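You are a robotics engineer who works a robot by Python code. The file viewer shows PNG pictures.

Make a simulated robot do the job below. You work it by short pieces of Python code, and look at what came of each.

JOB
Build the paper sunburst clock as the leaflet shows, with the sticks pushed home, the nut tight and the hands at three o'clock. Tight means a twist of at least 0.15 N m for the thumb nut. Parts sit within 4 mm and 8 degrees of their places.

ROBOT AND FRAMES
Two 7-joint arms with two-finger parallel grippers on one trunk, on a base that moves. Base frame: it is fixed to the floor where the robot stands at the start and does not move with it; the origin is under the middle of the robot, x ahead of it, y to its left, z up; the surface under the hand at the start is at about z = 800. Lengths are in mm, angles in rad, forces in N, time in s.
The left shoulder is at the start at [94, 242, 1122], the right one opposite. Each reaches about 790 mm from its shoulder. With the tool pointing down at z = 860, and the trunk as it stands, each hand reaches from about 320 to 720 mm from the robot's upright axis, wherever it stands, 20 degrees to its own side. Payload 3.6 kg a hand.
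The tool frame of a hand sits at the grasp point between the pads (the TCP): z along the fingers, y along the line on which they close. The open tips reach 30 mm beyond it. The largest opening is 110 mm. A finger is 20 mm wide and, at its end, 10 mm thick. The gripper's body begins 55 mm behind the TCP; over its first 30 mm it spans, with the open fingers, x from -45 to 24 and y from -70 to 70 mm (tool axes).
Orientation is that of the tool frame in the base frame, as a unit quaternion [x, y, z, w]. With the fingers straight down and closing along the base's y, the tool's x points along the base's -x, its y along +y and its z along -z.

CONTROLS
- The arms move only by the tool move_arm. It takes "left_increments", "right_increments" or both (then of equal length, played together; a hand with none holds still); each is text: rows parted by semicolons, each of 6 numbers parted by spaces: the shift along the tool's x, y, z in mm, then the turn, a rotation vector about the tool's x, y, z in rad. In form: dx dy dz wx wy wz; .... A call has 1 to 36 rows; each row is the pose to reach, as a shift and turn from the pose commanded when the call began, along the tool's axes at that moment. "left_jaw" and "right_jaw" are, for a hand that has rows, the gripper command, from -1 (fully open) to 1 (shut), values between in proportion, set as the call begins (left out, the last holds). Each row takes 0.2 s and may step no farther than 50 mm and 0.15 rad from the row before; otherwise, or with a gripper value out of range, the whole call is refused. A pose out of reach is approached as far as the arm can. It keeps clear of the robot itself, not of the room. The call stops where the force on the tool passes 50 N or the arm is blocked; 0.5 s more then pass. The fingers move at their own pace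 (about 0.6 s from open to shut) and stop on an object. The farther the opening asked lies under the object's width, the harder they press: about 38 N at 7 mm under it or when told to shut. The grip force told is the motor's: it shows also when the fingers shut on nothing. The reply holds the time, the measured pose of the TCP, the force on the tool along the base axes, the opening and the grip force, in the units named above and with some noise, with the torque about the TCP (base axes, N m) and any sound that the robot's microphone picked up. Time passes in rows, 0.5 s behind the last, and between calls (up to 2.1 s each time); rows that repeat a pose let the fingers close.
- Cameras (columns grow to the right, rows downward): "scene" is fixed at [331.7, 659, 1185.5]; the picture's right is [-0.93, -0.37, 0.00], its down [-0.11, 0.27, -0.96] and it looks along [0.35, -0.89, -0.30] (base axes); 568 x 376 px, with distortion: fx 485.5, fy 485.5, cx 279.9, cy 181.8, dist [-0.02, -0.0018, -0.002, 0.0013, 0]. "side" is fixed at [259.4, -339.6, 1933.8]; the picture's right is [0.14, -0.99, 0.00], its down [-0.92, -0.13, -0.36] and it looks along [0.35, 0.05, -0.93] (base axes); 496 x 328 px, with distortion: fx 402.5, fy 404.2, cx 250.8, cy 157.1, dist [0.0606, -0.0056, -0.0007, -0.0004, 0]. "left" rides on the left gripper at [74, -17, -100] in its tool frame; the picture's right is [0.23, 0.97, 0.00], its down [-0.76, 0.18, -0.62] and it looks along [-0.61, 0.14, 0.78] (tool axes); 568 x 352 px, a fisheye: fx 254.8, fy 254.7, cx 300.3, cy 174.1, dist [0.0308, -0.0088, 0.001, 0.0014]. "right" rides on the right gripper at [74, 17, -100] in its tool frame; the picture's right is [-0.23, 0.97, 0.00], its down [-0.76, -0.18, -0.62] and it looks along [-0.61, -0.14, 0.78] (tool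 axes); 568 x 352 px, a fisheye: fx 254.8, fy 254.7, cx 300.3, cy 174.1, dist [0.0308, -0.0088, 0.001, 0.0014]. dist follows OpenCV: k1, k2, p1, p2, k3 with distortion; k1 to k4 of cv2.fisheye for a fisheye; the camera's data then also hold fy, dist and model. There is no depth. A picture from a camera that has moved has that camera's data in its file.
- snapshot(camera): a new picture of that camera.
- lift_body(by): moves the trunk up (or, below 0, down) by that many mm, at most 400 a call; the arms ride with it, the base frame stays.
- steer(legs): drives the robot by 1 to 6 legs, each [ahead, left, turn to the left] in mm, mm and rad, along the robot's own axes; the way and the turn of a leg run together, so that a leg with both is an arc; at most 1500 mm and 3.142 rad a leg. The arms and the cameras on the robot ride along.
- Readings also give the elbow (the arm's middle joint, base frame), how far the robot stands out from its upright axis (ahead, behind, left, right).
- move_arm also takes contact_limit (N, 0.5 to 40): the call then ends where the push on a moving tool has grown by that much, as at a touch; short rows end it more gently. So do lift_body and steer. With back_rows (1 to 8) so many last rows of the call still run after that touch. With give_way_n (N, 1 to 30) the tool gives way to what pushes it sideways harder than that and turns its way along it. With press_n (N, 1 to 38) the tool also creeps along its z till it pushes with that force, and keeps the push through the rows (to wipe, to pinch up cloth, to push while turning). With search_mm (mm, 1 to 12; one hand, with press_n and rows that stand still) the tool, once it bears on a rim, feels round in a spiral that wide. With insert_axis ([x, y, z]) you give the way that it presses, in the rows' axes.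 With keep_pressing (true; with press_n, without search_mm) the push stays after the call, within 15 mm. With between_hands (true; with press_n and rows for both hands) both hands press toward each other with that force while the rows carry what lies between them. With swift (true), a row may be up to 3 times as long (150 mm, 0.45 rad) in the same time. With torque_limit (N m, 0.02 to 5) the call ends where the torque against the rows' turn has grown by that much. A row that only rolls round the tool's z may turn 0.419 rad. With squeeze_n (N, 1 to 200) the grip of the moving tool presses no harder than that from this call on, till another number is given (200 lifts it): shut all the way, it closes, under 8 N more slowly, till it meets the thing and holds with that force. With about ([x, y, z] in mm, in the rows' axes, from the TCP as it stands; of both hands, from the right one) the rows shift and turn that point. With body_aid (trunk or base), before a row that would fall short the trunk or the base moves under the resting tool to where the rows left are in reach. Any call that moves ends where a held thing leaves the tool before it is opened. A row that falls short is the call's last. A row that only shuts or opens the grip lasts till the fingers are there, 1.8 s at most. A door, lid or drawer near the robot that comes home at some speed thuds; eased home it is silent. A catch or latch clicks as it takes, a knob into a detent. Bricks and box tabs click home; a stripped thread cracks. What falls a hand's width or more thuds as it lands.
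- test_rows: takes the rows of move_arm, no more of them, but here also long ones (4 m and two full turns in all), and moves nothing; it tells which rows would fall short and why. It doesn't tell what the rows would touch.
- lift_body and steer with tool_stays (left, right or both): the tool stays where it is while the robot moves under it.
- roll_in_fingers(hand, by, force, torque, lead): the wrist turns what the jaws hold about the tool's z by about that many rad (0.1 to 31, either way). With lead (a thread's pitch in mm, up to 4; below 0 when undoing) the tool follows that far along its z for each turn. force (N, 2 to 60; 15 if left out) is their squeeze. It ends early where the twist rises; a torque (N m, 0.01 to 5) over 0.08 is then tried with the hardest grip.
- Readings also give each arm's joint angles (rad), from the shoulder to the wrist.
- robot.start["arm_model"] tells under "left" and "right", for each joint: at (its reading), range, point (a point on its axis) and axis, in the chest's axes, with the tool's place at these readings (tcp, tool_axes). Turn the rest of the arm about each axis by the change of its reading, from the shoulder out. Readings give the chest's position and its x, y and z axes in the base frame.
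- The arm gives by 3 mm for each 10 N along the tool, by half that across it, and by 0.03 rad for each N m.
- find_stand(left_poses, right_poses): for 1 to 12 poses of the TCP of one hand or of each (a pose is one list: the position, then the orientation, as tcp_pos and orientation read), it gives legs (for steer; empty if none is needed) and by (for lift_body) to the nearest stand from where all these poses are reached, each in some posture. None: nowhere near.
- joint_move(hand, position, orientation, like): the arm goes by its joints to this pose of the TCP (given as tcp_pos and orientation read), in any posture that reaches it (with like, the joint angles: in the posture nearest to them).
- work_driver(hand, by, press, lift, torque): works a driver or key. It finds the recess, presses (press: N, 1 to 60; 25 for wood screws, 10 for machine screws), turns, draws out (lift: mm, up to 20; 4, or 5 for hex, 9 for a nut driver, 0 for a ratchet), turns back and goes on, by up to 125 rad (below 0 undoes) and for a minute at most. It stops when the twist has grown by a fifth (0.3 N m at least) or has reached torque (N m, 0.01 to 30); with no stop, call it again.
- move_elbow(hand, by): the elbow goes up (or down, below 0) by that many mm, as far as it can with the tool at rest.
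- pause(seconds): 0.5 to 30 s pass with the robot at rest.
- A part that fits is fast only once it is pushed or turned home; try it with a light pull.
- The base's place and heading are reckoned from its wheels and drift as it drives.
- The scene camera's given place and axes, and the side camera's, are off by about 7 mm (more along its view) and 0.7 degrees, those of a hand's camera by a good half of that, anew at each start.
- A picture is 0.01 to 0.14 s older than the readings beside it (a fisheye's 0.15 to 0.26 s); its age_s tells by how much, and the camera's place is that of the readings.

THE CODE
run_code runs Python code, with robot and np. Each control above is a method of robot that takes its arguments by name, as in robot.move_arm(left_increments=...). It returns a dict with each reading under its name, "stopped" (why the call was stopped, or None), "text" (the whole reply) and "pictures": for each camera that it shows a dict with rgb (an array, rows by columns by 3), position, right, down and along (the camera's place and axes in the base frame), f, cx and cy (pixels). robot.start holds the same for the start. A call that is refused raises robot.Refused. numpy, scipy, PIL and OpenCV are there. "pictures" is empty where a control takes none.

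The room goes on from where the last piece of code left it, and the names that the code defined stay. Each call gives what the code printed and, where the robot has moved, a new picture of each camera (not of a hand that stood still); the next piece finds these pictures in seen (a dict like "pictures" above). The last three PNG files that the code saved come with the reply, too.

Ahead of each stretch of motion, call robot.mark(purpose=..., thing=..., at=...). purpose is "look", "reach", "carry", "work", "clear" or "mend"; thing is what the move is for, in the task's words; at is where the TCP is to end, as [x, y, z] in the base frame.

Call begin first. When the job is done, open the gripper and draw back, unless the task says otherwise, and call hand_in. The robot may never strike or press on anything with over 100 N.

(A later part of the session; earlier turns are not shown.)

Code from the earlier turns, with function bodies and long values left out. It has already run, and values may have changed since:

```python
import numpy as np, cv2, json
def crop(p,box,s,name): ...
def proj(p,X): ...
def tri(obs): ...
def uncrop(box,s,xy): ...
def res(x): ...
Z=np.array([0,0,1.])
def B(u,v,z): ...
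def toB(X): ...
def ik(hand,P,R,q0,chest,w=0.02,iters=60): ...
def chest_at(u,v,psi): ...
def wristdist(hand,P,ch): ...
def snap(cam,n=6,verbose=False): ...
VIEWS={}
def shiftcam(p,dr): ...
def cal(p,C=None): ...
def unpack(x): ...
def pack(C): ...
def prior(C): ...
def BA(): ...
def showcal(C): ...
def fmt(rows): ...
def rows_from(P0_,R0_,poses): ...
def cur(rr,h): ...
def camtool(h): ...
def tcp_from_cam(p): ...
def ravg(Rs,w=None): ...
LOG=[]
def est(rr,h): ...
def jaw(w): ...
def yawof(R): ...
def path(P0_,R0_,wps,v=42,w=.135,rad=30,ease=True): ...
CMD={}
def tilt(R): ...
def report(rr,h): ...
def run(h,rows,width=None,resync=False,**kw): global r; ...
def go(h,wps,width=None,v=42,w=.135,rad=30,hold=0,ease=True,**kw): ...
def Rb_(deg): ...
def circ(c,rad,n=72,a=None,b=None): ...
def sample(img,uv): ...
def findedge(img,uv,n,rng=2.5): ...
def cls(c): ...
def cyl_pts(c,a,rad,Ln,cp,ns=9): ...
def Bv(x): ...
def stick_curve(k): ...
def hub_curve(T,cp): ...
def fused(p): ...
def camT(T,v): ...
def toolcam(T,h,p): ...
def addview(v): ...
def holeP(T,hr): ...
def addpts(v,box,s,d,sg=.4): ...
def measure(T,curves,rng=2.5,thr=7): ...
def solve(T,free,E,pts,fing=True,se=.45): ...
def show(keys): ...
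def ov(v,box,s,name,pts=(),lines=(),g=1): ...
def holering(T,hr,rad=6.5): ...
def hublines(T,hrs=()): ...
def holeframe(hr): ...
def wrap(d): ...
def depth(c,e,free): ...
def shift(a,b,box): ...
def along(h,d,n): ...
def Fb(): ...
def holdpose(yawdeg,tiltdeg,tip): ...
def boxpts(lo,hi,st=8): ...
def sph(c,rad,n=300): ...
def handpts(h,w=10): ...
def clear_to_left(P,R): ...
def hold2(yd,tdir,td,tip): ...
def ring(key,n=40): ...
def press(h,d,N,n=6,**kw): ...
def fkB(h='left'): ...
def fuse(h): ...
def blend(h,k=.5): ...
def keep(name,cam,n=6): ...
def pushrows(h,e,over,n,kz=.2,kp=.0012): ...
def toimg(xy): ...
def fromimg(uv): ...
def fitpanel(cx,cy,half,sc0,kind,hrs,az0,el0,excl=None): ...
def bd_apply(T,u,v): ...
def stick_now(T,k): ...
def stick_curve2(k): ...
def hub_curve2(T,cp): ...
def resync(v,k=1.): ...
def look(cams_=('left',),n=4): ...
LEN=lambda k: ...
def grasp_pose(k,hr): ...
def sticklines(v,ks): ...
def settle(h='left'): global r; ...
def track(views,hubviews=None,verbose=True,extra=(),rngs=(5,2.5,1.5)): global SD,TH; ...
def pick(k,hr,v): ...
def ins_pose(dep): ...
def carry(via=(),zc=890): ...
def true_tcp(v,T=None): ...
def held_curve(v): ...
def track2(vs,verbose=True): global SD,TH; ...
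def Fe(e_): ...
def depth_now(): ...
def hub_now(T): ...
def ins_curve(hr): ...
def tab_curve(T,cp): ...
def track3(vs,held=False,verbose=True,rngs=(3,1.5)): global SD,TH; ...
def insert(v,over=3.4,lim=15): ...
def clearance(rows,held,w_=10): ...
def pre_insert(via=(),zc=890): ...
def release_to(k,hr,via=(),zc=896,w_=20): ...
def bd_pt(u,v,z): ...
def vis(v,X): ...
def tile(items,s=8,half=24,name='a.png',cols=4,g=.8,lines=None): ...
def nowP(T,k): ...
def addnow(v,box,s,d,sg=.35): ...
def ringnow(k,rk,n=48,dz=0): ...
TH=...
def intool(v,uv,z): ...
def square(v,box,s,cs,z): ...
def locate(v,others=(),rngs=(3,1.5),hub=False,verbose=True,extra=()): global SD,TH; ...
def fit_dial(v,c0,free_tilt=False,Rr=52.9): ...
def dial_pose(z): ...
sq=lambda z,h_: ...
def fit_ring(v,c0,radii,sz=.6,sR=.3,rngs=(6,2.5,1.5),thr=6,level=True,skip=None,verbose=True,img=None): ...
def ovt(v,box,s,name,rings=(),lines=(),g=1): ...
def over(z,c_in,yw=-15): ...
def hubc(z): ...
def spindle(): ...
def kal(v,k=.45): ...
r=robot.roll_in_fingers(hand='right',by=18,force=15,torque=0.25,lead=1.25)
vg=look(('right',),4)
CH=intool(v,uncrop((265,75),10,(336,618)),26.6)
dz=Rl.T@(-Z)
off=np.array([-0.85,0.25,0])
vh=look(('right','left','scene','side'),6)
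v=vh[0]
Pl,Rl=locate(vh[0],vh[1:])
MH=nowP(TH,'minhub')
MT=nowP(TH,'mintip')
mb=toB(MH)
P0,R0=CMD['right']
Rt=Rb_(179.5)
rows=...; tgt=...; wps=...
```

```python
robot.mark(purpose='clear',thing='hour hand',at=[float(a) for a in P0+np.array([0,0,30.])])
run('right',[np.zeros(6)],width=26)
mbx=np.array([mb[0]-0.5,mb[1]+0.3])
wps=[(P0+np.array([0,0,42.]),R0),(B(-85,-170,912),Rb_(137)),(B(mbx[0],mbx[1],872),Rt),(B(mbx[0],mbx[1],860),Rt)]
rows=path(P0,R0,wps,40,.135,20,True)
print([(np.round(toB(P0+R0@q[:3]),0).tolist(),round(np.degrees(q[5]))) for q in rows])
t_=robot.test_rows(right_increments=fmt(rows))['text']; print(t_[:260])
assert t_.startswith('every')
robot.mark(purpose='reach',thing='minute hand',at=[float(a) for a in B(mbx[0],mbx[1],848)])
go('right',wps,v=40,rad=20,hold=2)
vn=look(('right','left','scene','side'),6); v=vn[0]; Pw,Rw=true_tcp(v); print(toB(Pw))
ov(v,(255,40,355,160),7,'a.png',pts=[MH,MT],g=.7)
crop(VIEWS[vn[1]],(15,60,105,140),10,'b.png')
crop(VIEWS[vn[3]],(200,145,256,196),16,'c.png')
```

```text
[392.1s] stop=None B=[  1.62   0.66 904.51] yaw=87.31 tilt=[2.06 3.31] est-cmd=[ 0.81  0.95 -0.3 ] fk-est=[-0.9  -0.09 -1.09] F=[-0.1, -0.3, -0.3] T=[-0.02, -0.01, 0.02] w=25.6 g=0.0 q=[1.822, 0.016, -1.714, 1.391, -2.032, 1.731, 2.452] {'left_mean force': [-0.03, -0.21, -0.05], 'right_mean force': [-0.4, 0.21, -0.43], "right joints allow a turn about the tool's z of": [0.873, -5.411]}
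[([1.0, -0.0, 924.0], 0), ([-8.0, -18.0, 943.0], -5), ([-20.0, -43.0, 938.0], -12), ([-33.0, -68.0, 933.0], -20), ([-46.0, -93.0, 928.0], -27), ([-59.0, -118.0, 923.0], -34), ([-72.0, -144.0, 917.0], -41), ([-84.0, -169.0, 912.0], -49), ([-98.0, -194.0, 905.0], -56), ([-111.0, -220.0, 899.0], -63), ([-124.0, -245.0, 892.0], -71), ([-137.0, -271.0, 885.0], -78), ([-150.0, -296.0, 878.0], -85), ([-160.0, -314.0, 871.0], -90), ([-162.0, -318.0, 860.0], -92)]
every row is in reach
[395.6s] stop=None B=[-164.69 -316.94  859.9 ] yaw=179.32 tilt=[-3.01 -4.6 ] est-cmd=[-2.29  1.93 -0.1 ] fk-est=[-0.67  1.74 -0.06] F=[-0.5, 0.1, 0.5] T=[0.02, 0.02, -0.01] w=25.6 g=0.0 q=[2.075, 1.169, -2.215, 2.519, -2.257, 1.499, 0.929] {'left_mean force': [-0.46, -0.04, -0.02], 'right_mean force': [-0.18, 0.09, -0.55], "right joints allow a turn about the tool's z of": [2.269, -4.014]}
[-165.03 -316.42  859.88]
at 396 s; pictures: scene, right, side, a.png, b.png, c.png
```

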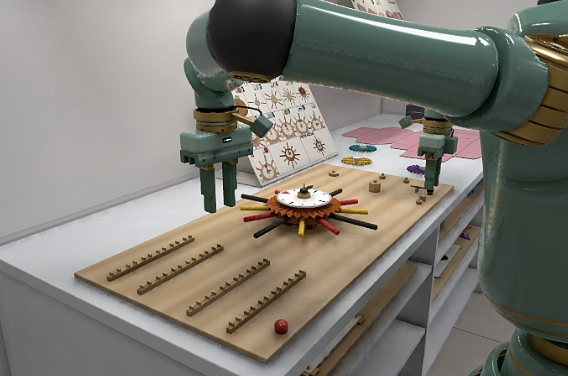

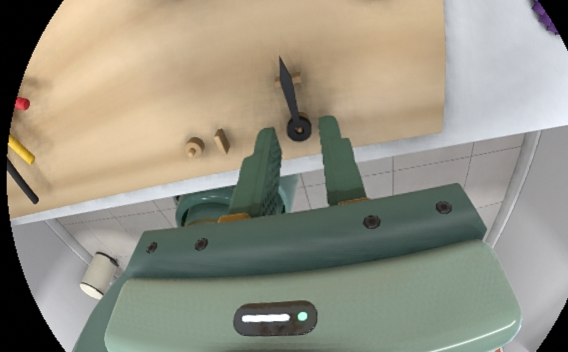

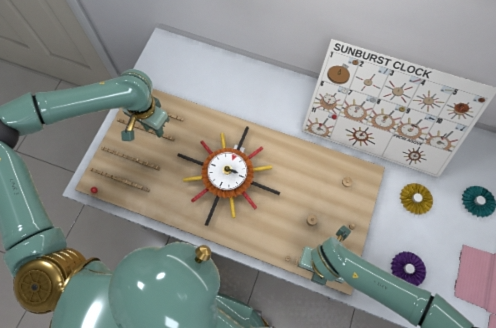

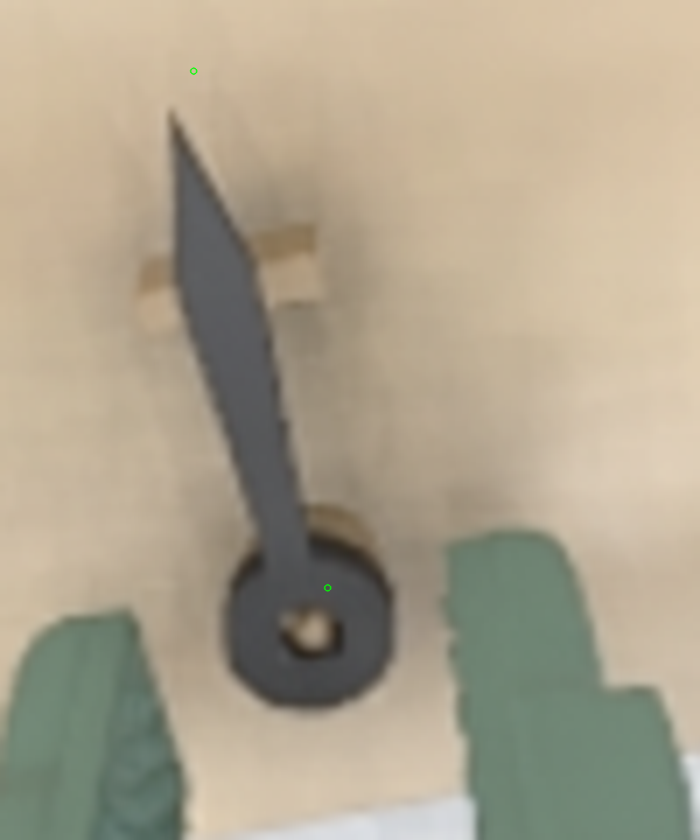

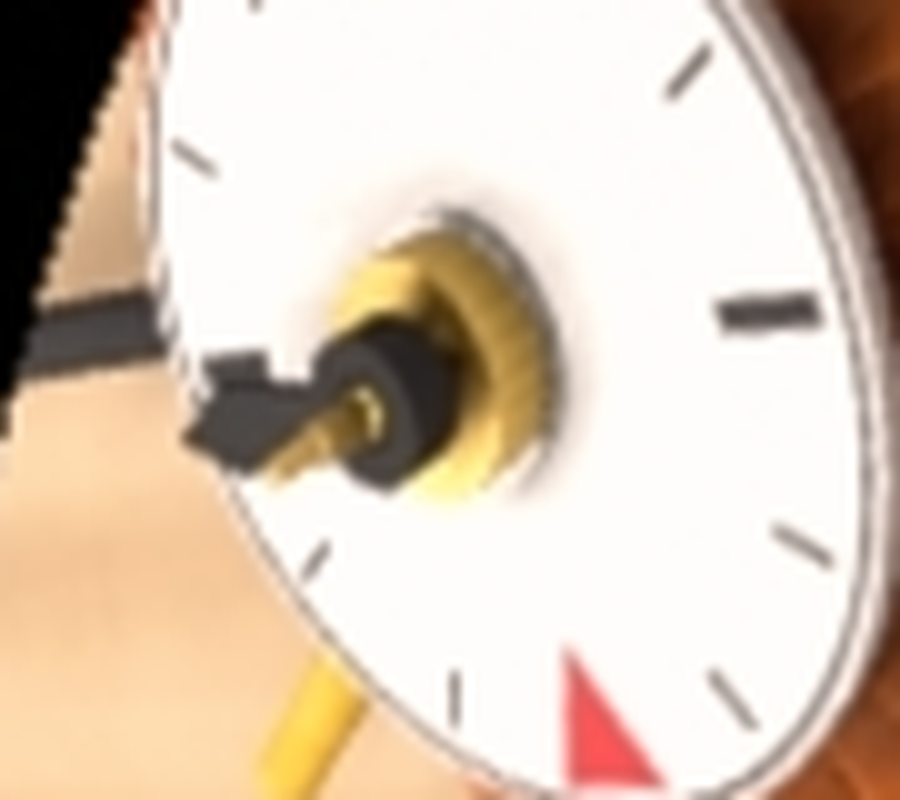

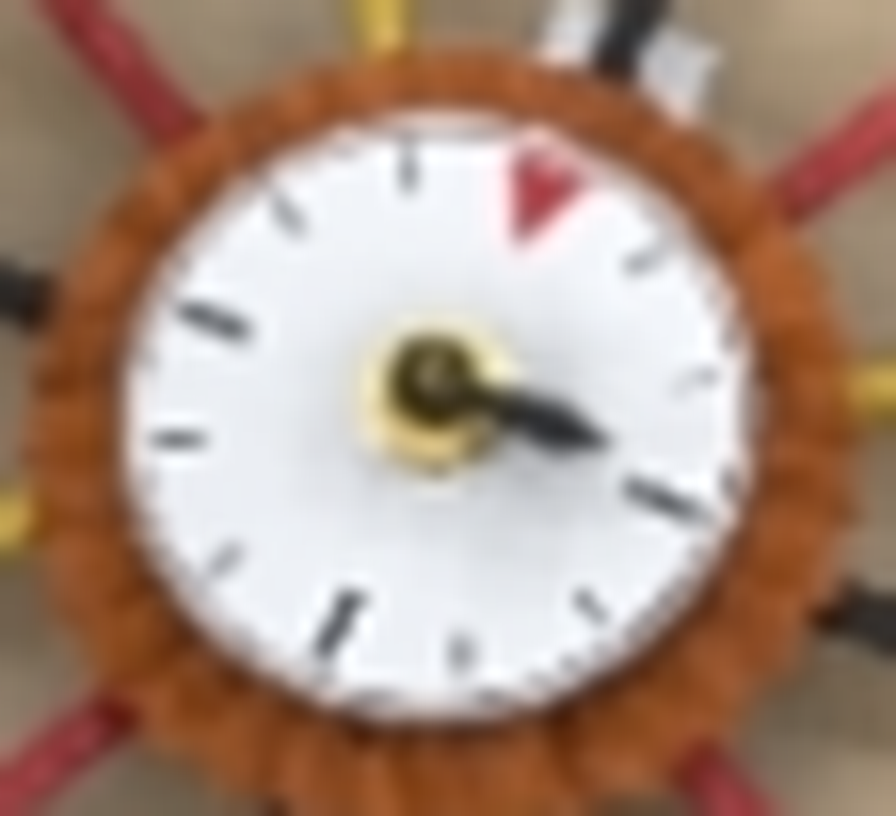

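```python
uvc=uncrop((255,40),7,(311,633)); uvt=uncrop((255,40),7,(170,106))
for z in (37,38,39):
    c=intool(v,uvc,z); t=intool(v,uvt,z); print(z,c,t,np.degrees(np.arctan2(t[1]-c[1],t[0]-c[0])),np.linalg.norm(t-c))
X,e=tri([(camT(TH,v),uvc),(camT(TH,vg[0]),uncrop((470,115),10,(277,681))),(camT(TH,'right'+vh[0][5:]),proj(camT(TH,vh[0]),MH)[0])][:2]); print(toB(X),e)
c=intool(v,uvc,38)
ovt(v,(275,105,325,150),16,'a.png',rings=[(c,8),(c,2.4),(c+[0,0,4.2],8)],g=.6)
ov(vh[2],(400,175,445,210),20,'b.png',lines=[circ(B(mb[0],mb[1],822),8),circ(B(mb[0],mb[1],817.8),8),circ(B(mb[0],mb[1],810.5),7)],g=.7)
```

```text
37 [-0.47 -0.23 37.  ] [49.14 -0.43 37.  ] -0.2367071201570985 49.61059766731919
38 [-1.01 -0.35 38.  ] [48.95 -0.56 38.  ] -0.2367071201571017 49.95644797374103
39 [-1.54 -0.48 39.  ] [48.76 -0.68 39.  ] -0.2367071201570967 50.302298280162894
[-163.86 -317.23  822.75] [array([ 1. , -2.3]), array([-0.6,  1.9])]
at 396 s; pictures: a.png, b.png
```

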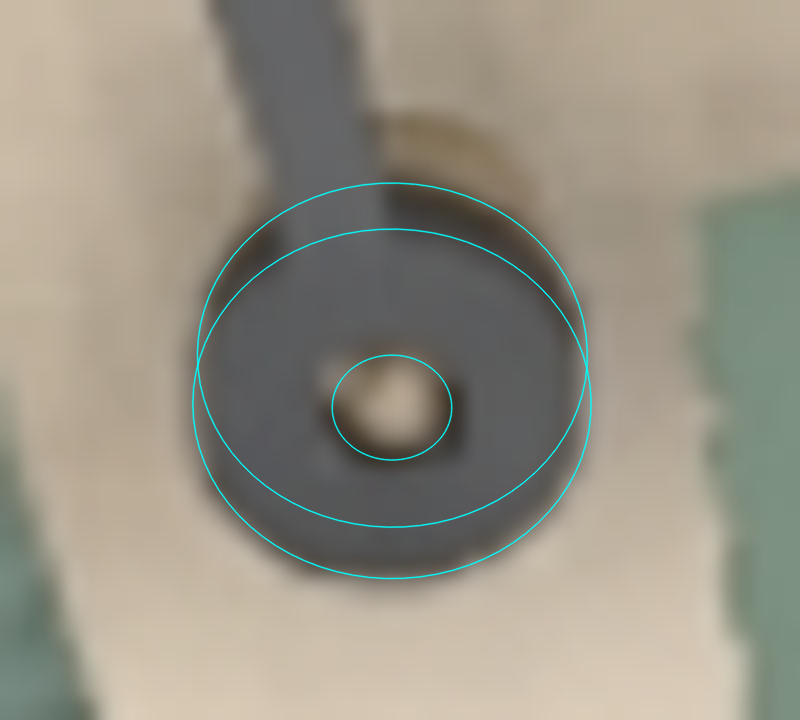

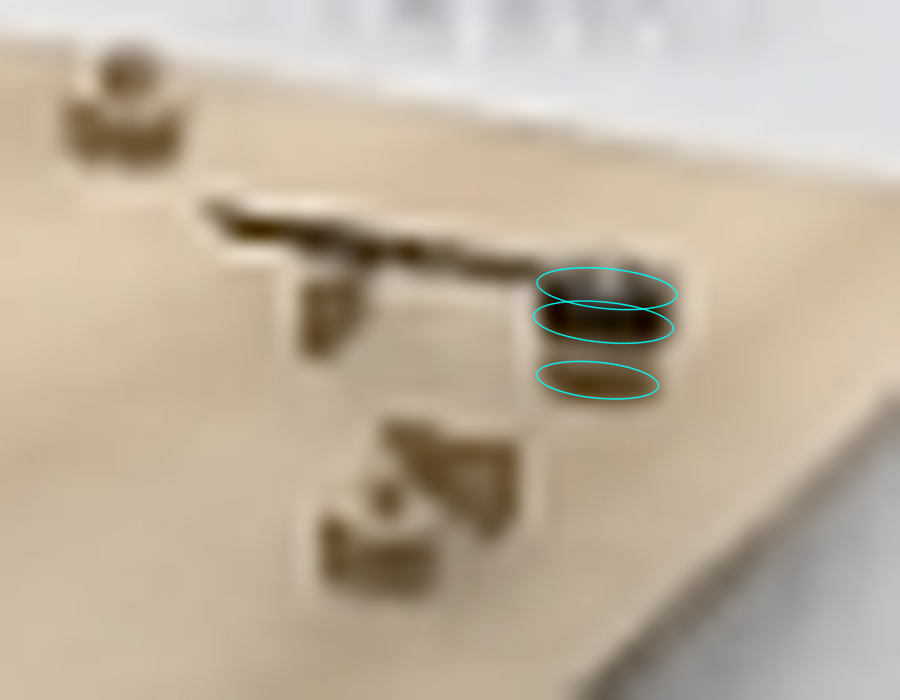

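```python
rows=[np.r_[-0.7*min(1,s/4),0,s,0,0,0] for s in (3.5,7,9.5,10.8,10.8)]
run('right',rows,width=21,contact_limit=2.5)
vg=look(('right','scene'),6); v=vg[0]; Pw,Rw=true_tcp(v); print(toB(Pw))
ovt(v,(265,55,335,160),8,'a.png',rings=[([0,-.35,27],8),([0,-.35,27],2.5)],g=.6)
ov(vg[1],(405,170,450,205),20,'b.png',lines=[circ(B(mb[0],mb[1],822),8),circ(B(mb[0],mb[1],817.5),8)],g=.7)
```

```text
[396.8s] stop=None B=[-164.78 -318.73  848.65] yaw=179.26 tilt=[-3.38 -4.4 ] est-cmd=[-2.07  0.04 -0.55] fk-est=[-0.53  0.78 -0.43] F=[-0.5, -0.6, 0.7] T=[-0.02, -0.01, -0.02] w=20.7 g=0.1 q=[1.988, 1.178, -2.168, 2.503, -2.304, 1.506, 0.922] {"right joints allow a turn about the tool's z of": [2.269, -4.014]}
[-165.01 -318.52  848.51]
at 397 s; pictures: scene, right, side, a.png, b.png
```

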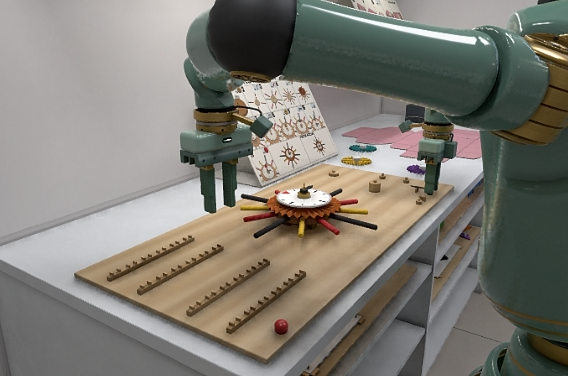

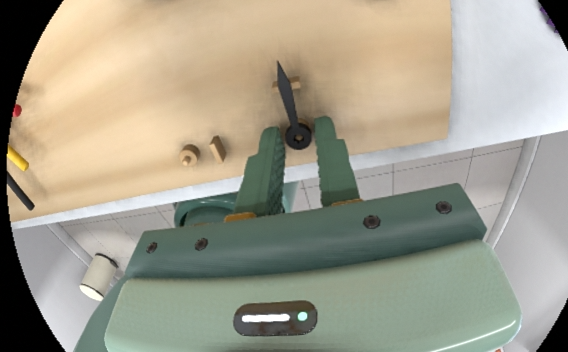

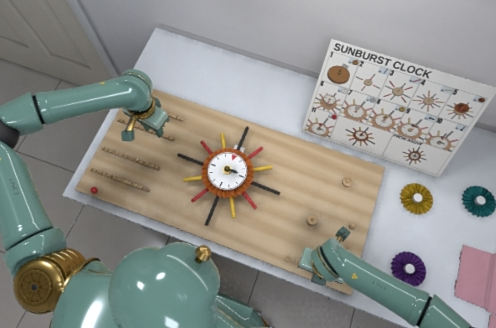

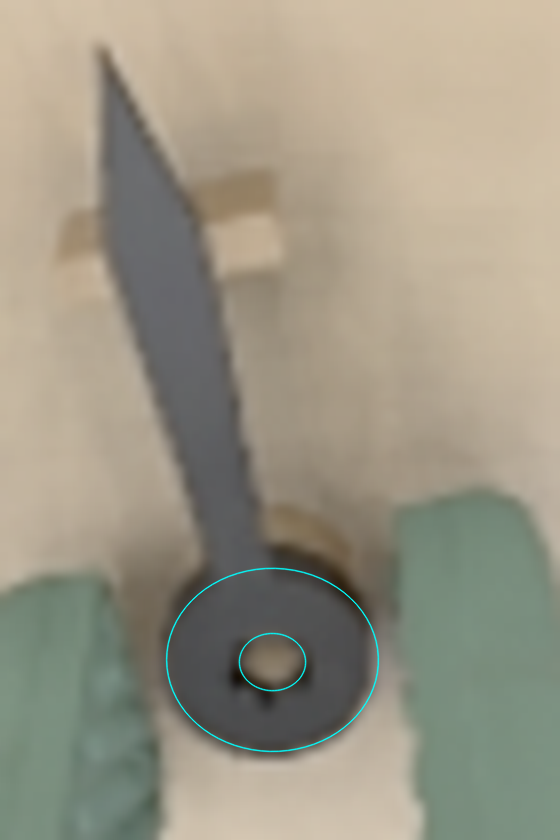

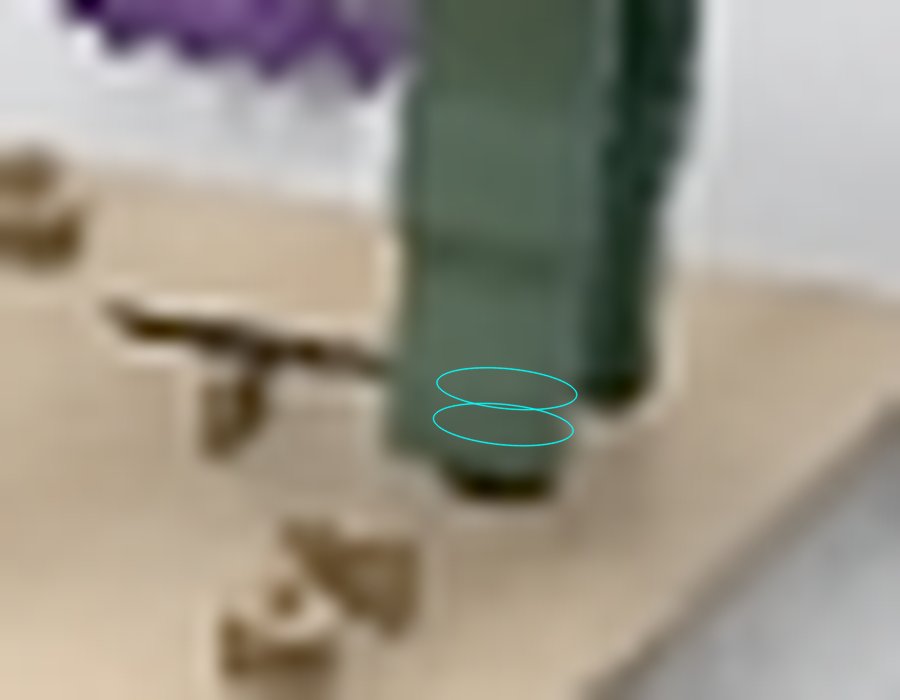

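```python
run('right',[np.zeros(6)],width=0,squeeze_n=24)
vg=look(('right',),6); v=vg[0]
ovt(v,(265,55,335,160),8,'c.png',rings=[([0,-.35,26.6],8),([0,-.35,26.6],2.5)],g=.6)
assert 13<r['right_grip_width']<17
P0,R0=CMD['right']
CM=np.array([-0.2,-0.4,26.6])
ywM=178.6
Pt,Rt=over(891+4.6+4,CM,ywM)
wps=[(P0+np.array([0,0,22.]),R0),(B(-120,-240,895),R0),(B(-70,-135,925),Rt),(Pt+np.array([0,0,12.]),Rt),(Pt,Rt)]
rows=path(P0,R0,wps,40,.135,14,True)
rows=[np.r_[R0.T@Z*5,0,0,0],np.r_[R0.T@Z*12,0,0,0]]+rows
print([(np.round(toB(P0+R0@q[:3]),0).tolist(),round(np.degrees(q[5]))) for q in rows])
print(robot.test_rows(right_increments=fmt(rows))['text'][:260])
```

```text
[397.6s] stop=None B=[-165.24 -317.83  849.88] yaw=179.33 tilt=[-1.5  -4.55] est-cmd=[-2.33  1.01  0.68] fk-est=[-0.53 -0.49 -1.16] F=[0.8, 0.5, 0.4] T=[0.05, 0.01, -0.01] w=14.7 g=22.7 q=[1.99, 1.182, -2.168, 2.503, -2.3, 1.506, 0.916] {'left_mean force': [0.34, -0.1, -0.03], 'right_mean force': [-0.1, 0.41, 0.8], "right joints allow a turn about the tool's z of": [2.269, -4.014]}
[([-163.0, -318.0, 854.0], 0), ([-163.0, -318.0, 861.0], 0), ([-162.0, -317.0, 867.0], 0), ([-146.0, -287.0, 881.0], 0), ([-129.0, -256.0, 890.0], 0), ([-112.0, -224.0, 900.0], 0), ([-97.0, -192.0, 909.0], 0), ([-82.0, -160.0, 918.0], 1), ([-66.0, -127.0, 926.0], 1), ([-49.0, -95.0, 929.0], 1), ([-31.0, -62.0, 932.0], 1), ([-14.0, -30.0, 935.0], 1), ([-1.0, -7.0, 937.0], 1), ([1.0, -2.0, 926.0], 1)]
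every row is in reach
at 398 s; pictures: scene, right, side, c.png
```

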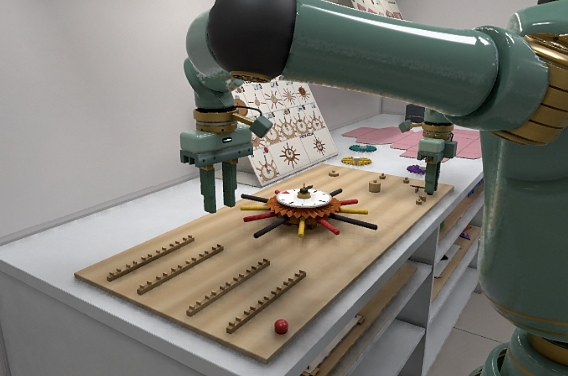

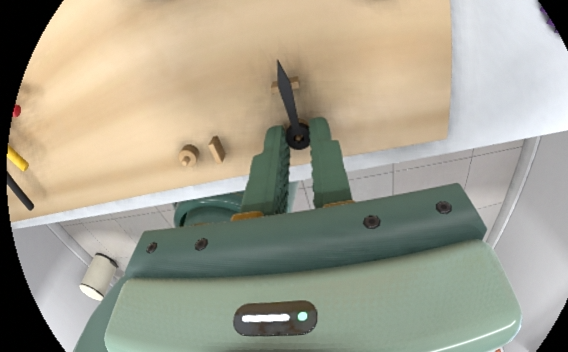

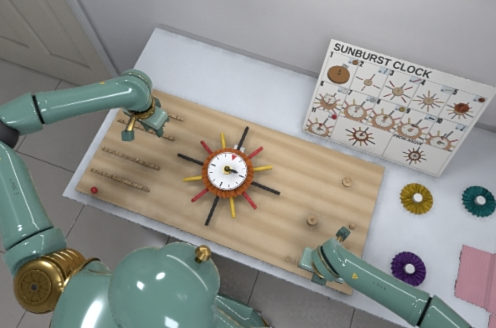

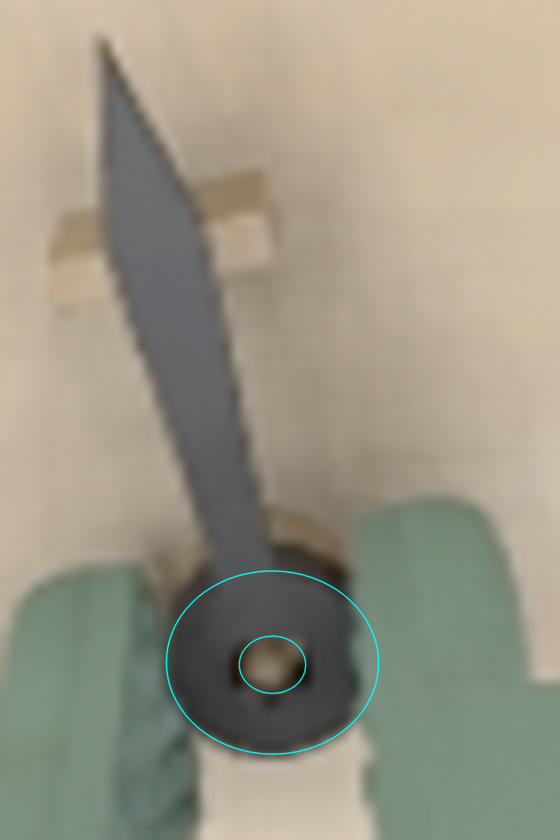

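```python
robot.mark(purpose='carry',thing='minute hand',at=[float(a) for a in over(884,CM,ywM)[0]])
run('right',rows+[rows[-1]]*2)
vh=look(('right','left','scene','side'),6); v=vh[0]
Pl,Rl=locate(vh[0],vh[1:])
print('spindle pts in tool',[np.round(Rl.T@(hubc(z)-Pl),2) for z in (891,878,865)])
cd,nd,ad=fit_dial(v,Rl.T@(hubc(863.8)-Pl))
ovt(v,(265,55,335,160),8,'a.png',rings=[(CM,8),(CM,2.5)],lines=spindle()+[circ(hubc(872.3),12.5)],g=.6)
crop(VIEWS[v],(272,105,328,160),15,'c.png')
crop(VIEWS[vh[1]],(10,60,100,140),10,'b.png')
```

```text
[401.0s] stop=None B=[ -0.36  -3.   927.46] yaw=178.24 tilt=[-6.22 -2.13] est-cmd=[-1.4  -0.47  1.26] fk-est=[ 0.77  1.61 -0.53] F=[-0.1, -0.5, 0.0] T=[0.01, 0.0, 0.03] w=14.7 g=22.6 q=[1.941, 0.014, -1.792, 1.415, -1.881, 1.662, 0.895] {'left_mean force': [0.2, -0.21, 0.01], 'right_mean force': [0.23, 0.26, -0.33], "right joints allow a turn about the tool's z of": [2.443, -3.84]}
hub 0.67 -2.3 -19.5 N [ 0.44 -0.59 -0.93] +- [0.29 0.29 0.27] tcp [  0.72  -3.05 927.62] yaw 178.35 tilt [-4.58 -3.54] n 127
spindle pts in tool [array([-0.25, -1.23, 36.62]), array([-0.31, -1.27, 49.62]), array([-0.37, -1.32, 62.62])]
dial in tool [-0.65 -0.61 63.86] tilt vs level [-0.42  1.26] n 84 rms 0.08394066996621317 12 at 1.17 (marks +0.05)
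at 401 s; pictures: scene, right, side, a.png, c.png, b.png
```

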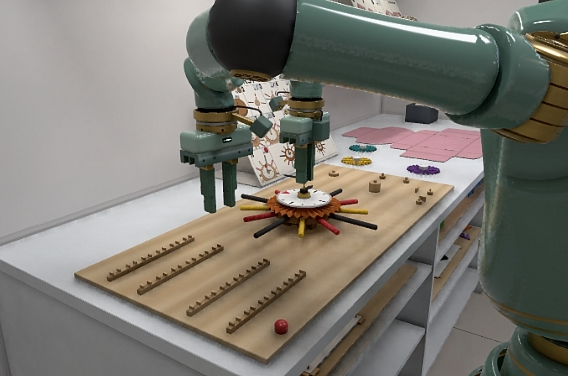

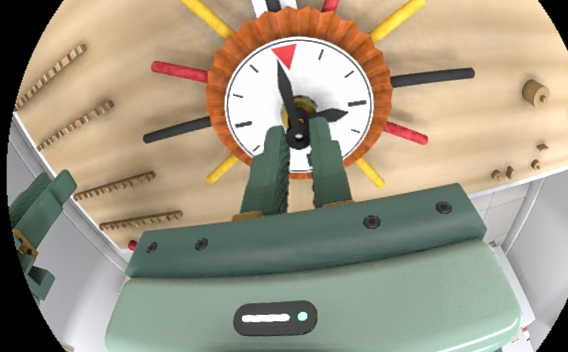

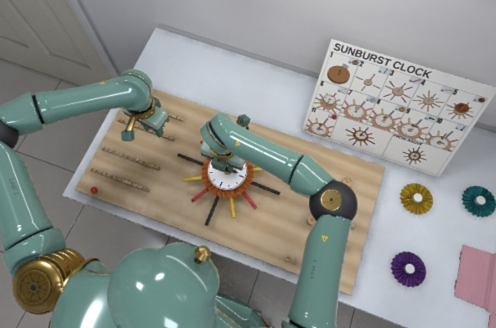

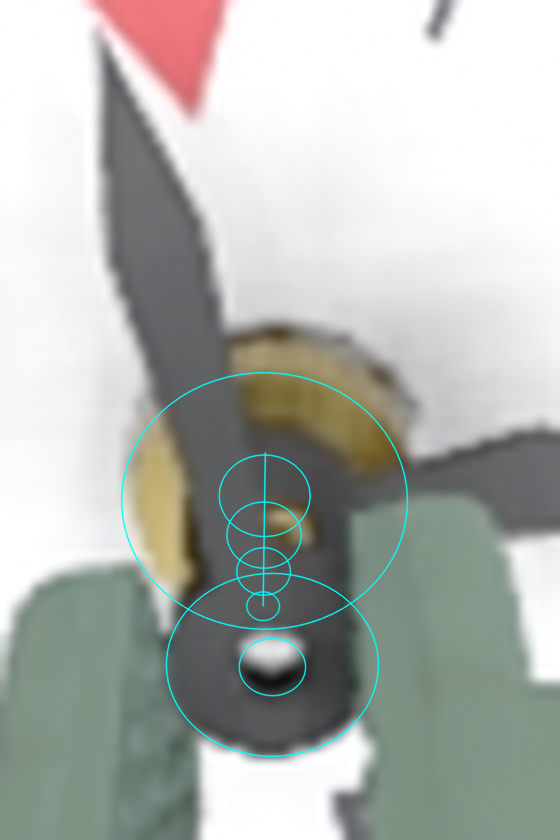

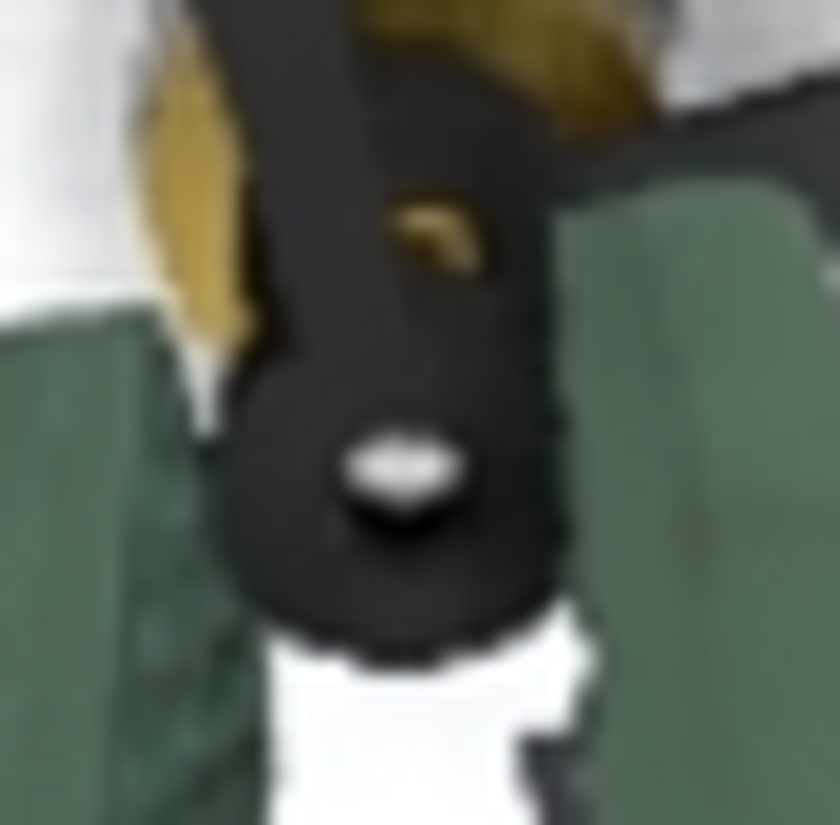

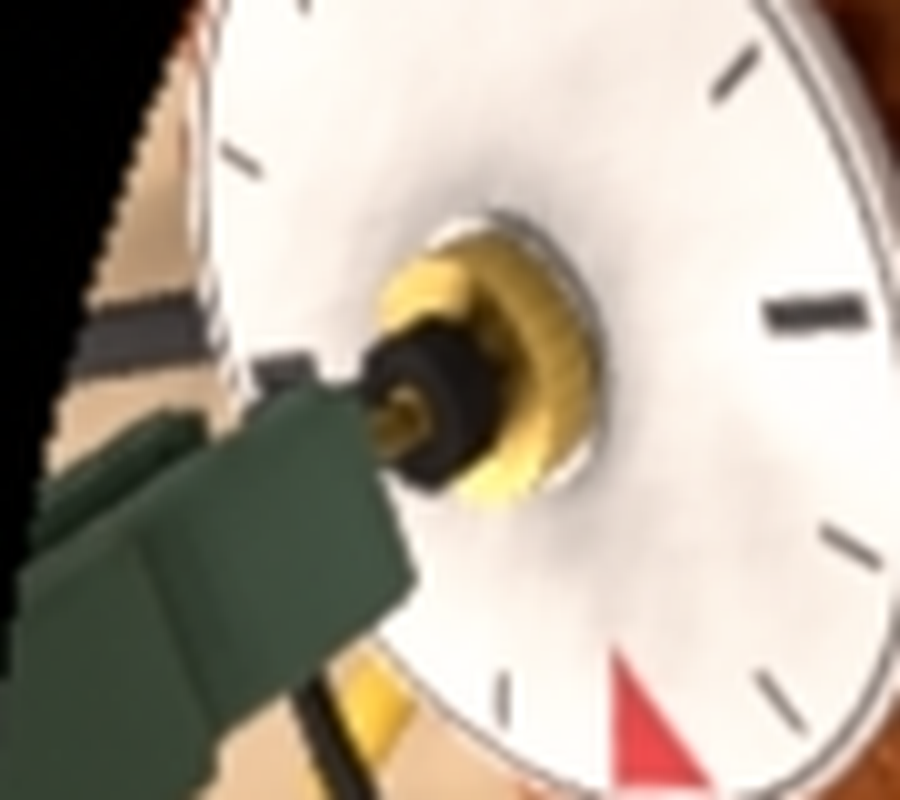

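```python
P0,R0=CMD['right']; dz=Rl.T@(-Z)
off=np.array([-0.4,0.0,0])
rows=[np.r_[off+dz*s,0,0,0] for s in (2,4,5.5,7,8.5,10,11,12,13,14,15,16,17,18)]
run('right',rows,contact_limit=3.5)
settle('right')
vh=look(('right','left','scene','side'),6); v=vh[0]
Pl,Rl=locate(vh[0],vh[1:])
print('spindle pts in tool',[np.round(Rl.T@(hubc(z)-Pl),2) for z in (891,885,878,865)])
cd,nd,ad=fit_dial(v,Rl.T@(hubc(863.8)-Pl))
ovt(v,(272,105,328,160),15,'a.png',rings=[(CM,8),(CM,2.5)],lines=spindle()+[circ(hubc(872.3),12.5)],g=.6)
crop(VIEWS[v],(272,105,328,160),15,'c.png')
crop(VIEWS[vh[2]],(280,170,330,210),18,'b.png')
```

```text
[403.4s] stop=stopped in row 10 (right hand): the force on the tool changed by as much as was asked; the commanded pose now lies on the row's line, as far along as the tool got B=[ -0.04  -2.65 916.27] yaw=178.20 tilt=[-7.85 -0.59] est-cmd=[0. 0. 0.] fk-est=[ 0.84  2.3  -0.22] F=[-1.2, 0.5, -0.4] T=[-0.01, 0.03, 0.01] w=14.7 g=22.5 q=[1.92, 0.009, -1.801, 1.41, -1.892, 1.644, 0.904] {"right joints allow a turn about the tool's z of": [2.443, -3.84], 'stopped in row 10 (right hand)': "the force on the tool changed by as much as was asked; the commanded pose now lies on the row's line, as far along as the tool got"}
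[403.9s] stop=None B=[ -1.01  -2.1  915.07] yaw=178.25 tilt=[-5.66 -0.2 ] est-cmd=[-0.83  0.75 -1.2 ] fk-est=[1.11 1.32 0.81] F=[-1.2, 1.7, 1.2] T=[0.06, 0.03, -0.03] w=14.7 g=22.4 q=[1.92, 0.012, -1.801, 1.415, -1.892, 1.642, 0.906] {'left_mean force': [-0.18, -0.05, -0.4], 'right_mean force': [-0.23, 1.11, 0.86]}
hub 0.62 -2.41 -14.9 N [ 1.52 -1.09 -1.92] +- [0.27 0.27 0.25] tcp [  0.95  -3.53 916.11] yaw 178.30 tilt [-4.96 -2.52] n 127
spindle pts in tool [array([-0.46, -1.56, 25.11]), array([-0.48, -1.59, 31.11]), array([-0.51, -1.62, 38.11]), array([-0.56, -1.67, 51.11])]
dial in tool [-0.82 -0.97 52.62] tilt vs level [-0.8   2.99] n 86 rms 0.09765424218617295 12 at 0.89 (marks +0.01)
at 404 s; pictures: scene, right, side, a.png, c.png, b.png
```

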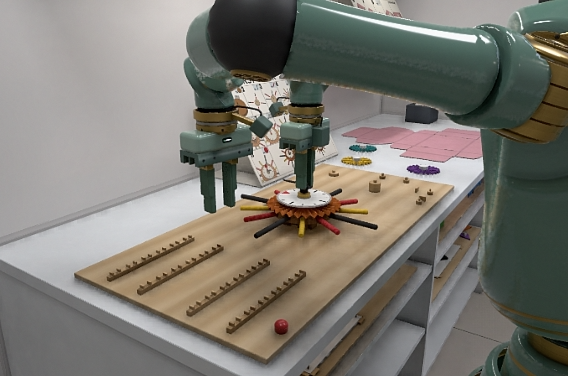

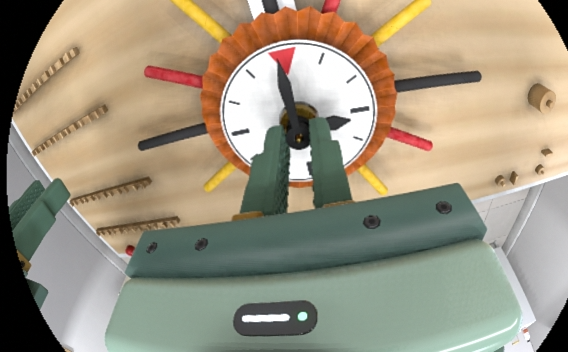

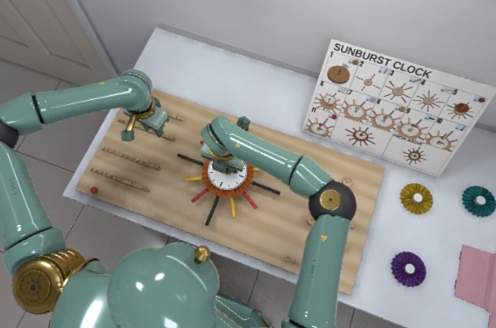

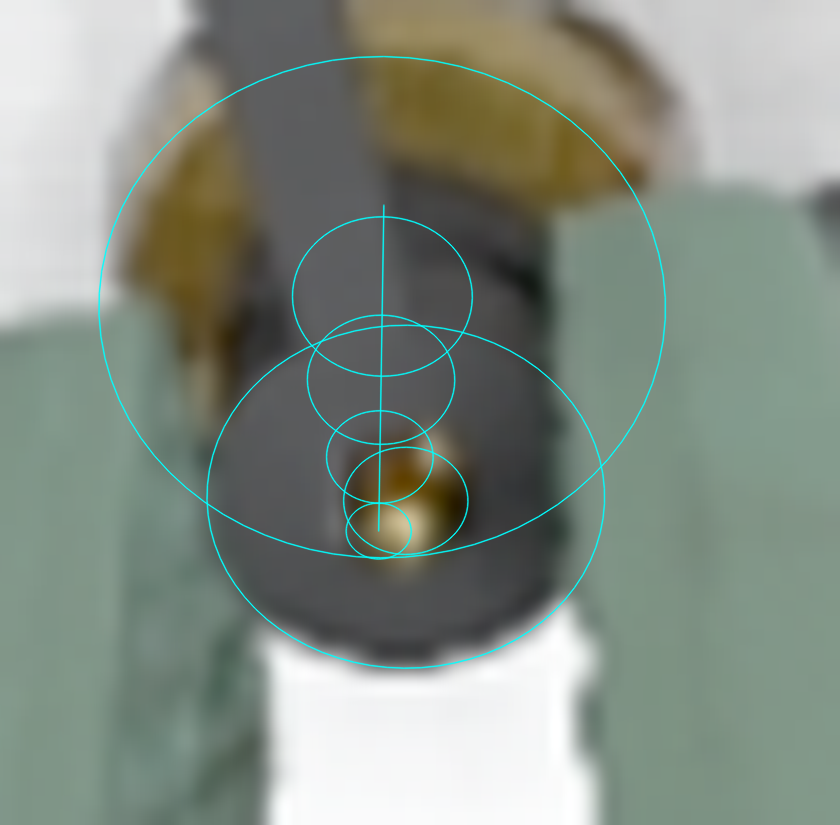

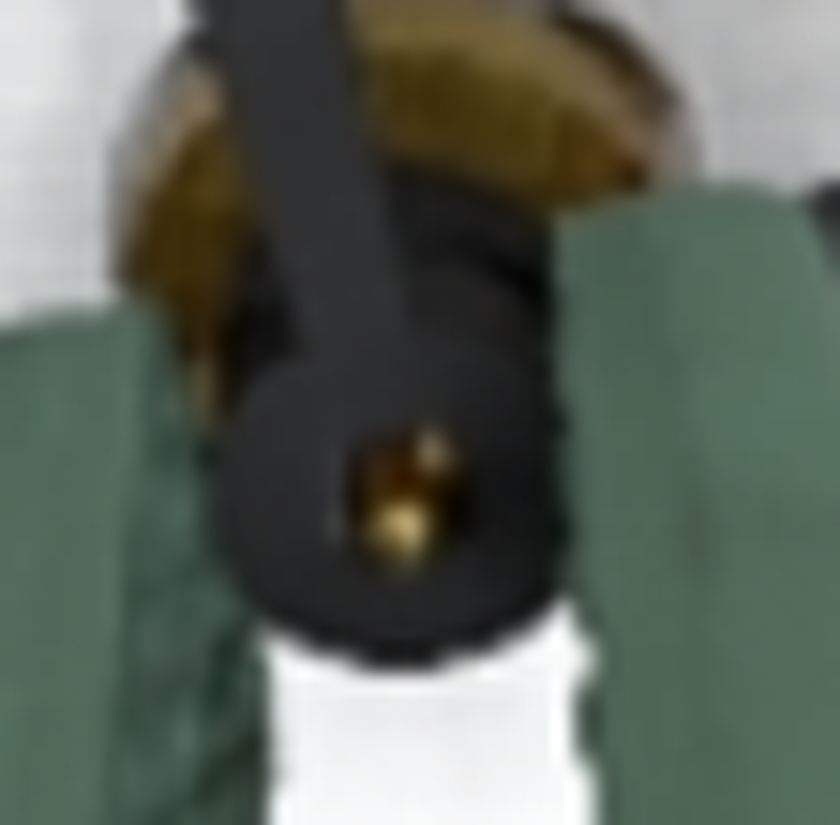

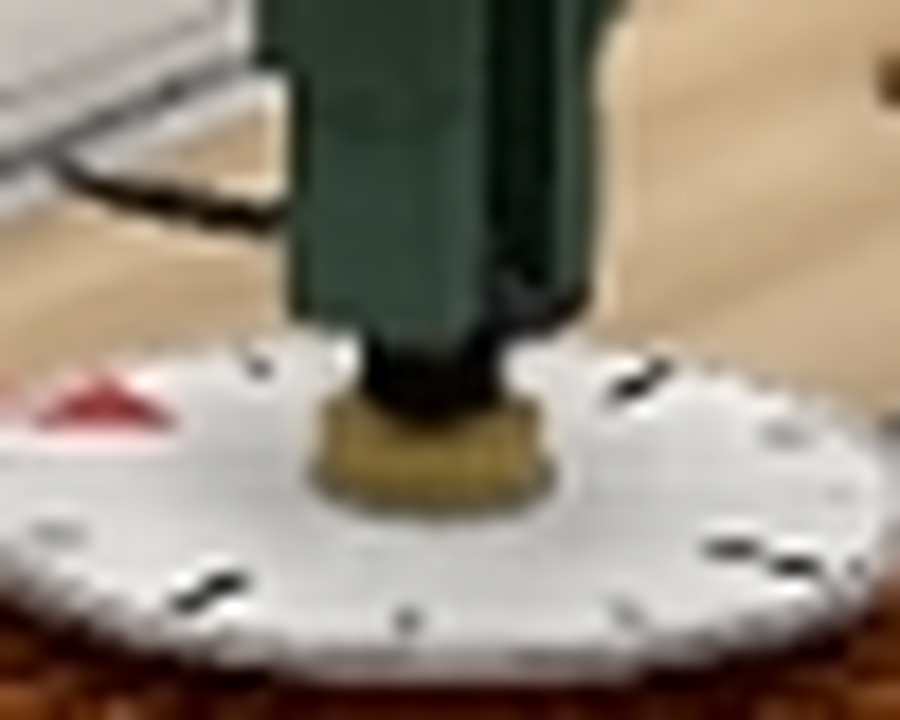

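```python
P0,R0=CMD['right']; dz=Rl.T@(-Z)
off=np.array([-0.15,-0.25,0])
robot.mark(purpose='work',thing='minute hand',at=[float(a) for a in over(884,CM,ywM)[0]])
rows=[np.r_[off+dz*s,0,0,0] for s in (.8,1.6,2.4,3.2,4,4.8,5.6,6.4,7.2,8)]
run('right',rows,contact_limit=7)
settle('right')
vh=look(('right','left','scene','side'),6); v=vh[0]
Pl,Rl=locate(vh[0],vh[1:])
print('spindle pts in tool',[np.round(Rl.T@(hubc(z)-Pl),2) for z in (891,885,878,865)])
cd,nd,ad=fit_dial(v,Rl.T@(hubc(863.8)-Pl))
crop(VIEWS[v],(272,105,328,160),15,'c.png')
crop(VIEWS[vh[2]],(280,170,330,210),18,'b.png')
```

```text
[406.7s] stop=stopped in row 10 (right hand): the force on the tool changed by as much as was asked; the commanded pose now lies on the row's line, as far along as the tool got B=[ -1.15  -0.72 910.66] yaw=178.16 tilt=[-5.5  -0.71] est-cmd=[0. 0. 0.] fk-est=[-0.12  0.36 -0.58] F=[-2.0, 0.7, 1.6] T=[-0.01, 0.0, 0.01] w=14.7 g=22.5 q=[1.909, 0.009, -1.806, 1.414, -1.897, 1.635, 0.913] {"right joints allow a turn about the tool's z of": [2.443, -3.84], 'heard': 'snap', 'stopped in row 10 (right hand)': "the force on the tool changed by as much as was asked; the commanded pose now lies on the row's line, as far along as the tool got"}
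[407.2s] stop=None B=[ -1.17  -0.74 910.67] yaw=178.17 tilt=[-5.59 -0.57] est-cmd=[-0.02 -0.01  0.01] fk-est=[-0.16  0.38 -0.63] F=[-1.6, 0.5, 1.6] T=[0.04, 0.03, -0.02] w=14.7 g=23.1 q=[1.909, 0.009, -1.806, 1.414, -1.897, 1.635, 0.913] {'left_mean force': [-0.03, -0.2, -0.2], 'right_mean force': [-1.77, -0.31, 1.59]}
hub 0.83 -2.32 -12.0 N [ 2.   -1.17 -1.6 ] +- [0.27 0.27 0.26] tcp [  0.23  -3.07 910.88] yaw 178.31 tilt [-4.89 -2.92] n 126
spindle pts in tool [array([ 0.49, -1.19, 19.88]), array([ 0.47, -1.22, 25.88]), array([ 0.44, -1.24, 32.88]), array([ 0.39, -1.3 , 45.88])]
dial in tool [ 0.2  -0.58 47.25] tilt vs level [-0.3   1.37] n 88 rms 0.06603073059040732 12 at 0.71 (marks +0.09)
at 407 s; pictures: scene, right, side, c.png, b.png
```

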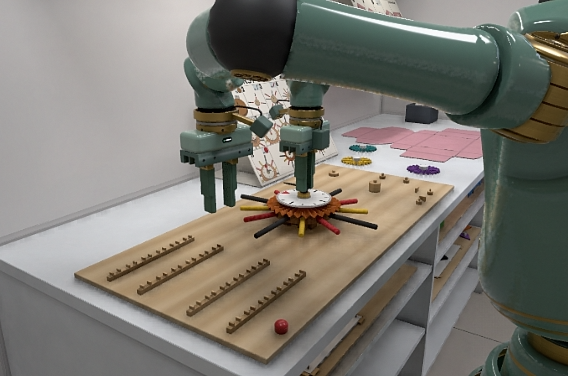

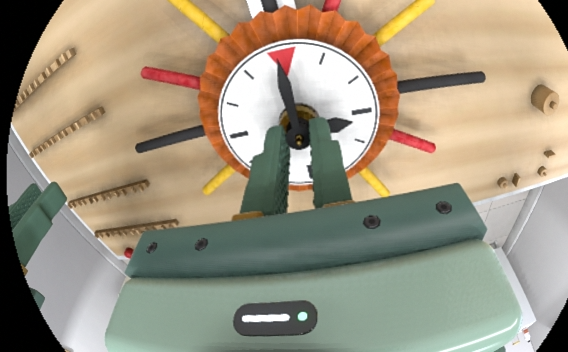

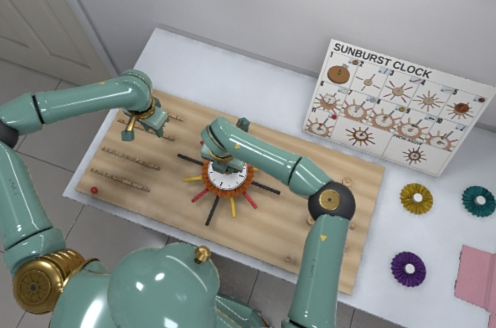

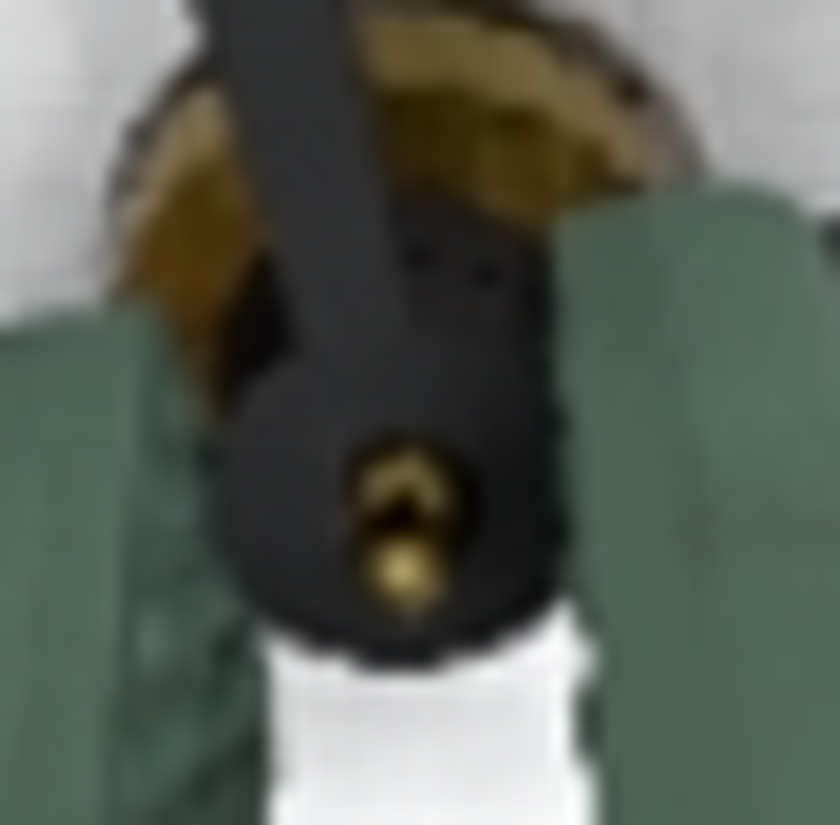

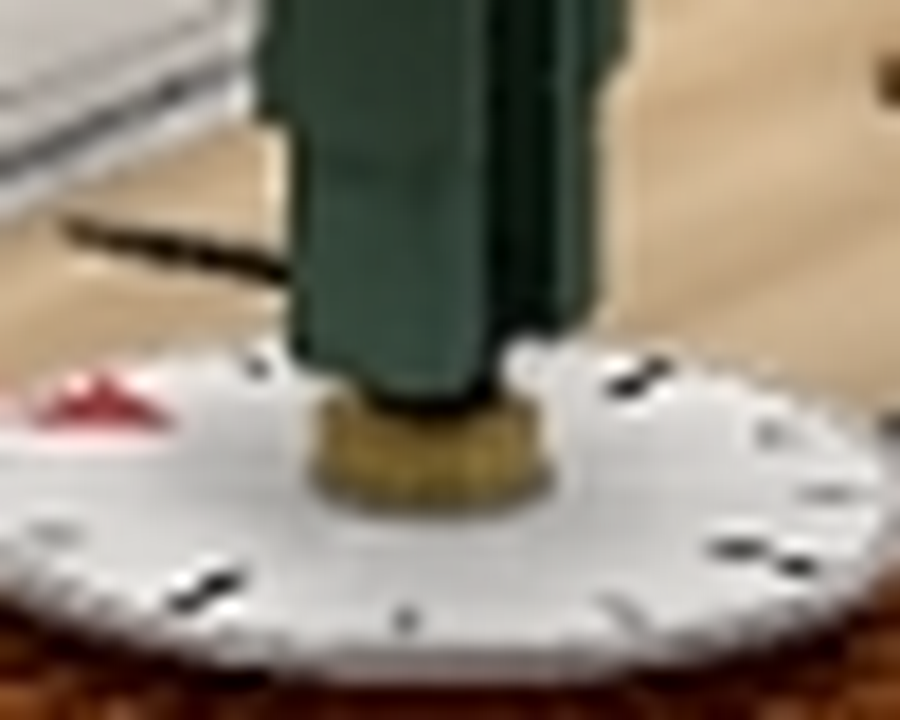

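```python
P0,R0=CMD['right']; dz=R0.T@(-Z)
rows=[np.r_[dz*s,0,0,0] for s in (-.6,-1.2,-1.7,-1.7,-1.7)]
run('right',rows,contact_limit=4)
vq=look(('right',),4)
cd2,nd,ad=fit_dial(vq[0],cd)
crop(VIEWS[vq[0]],(272,105,328,160),15,'c.png')
CP=nowP(TH,'cap')
ov(vh[2],(262,308,302,344),22,'b.png',lines=[circ(B(*toB(CP)[:2],810.5),8),circ(B(*toB(CP)[:2],817),8),np.array([B(*toB(CP)[:2],810.5),B(*toB(CP)[:2],823)])])
```

```text
[408.4s] stop=None B=[ -0.95  -1.52 912.08] yaw=178.23 tilt=[-5.34  0.5 ] est-cmd=[ 0.03 -0.83 -0.28] fk-est=[1.57 0.39 0.07] F=[-1.1, 0.4, -0.2] T=[0.02, 0.02, 0.02] w=14.7 g=22.0 q=[1.913, 0.009, -1.805, 1.408, -1.894, 1.639, 0.908] {'left_mean force': [-0.18, 0.23, -0.31], 'right_mean force': [-1.35, 0.7, 0.09], "right joints allow a turn about the tool's z of": [2.443, -3.84], 'heard': 'pop'}
dial in tool [-0.44 -0.73 48.32] tilt vs level [1.64 1.17] n 90 rms 0.09298608548769881 12 at 0.73 (marks +0.10)
at 408 s; pictures: scene, side, c.png, b.png
```

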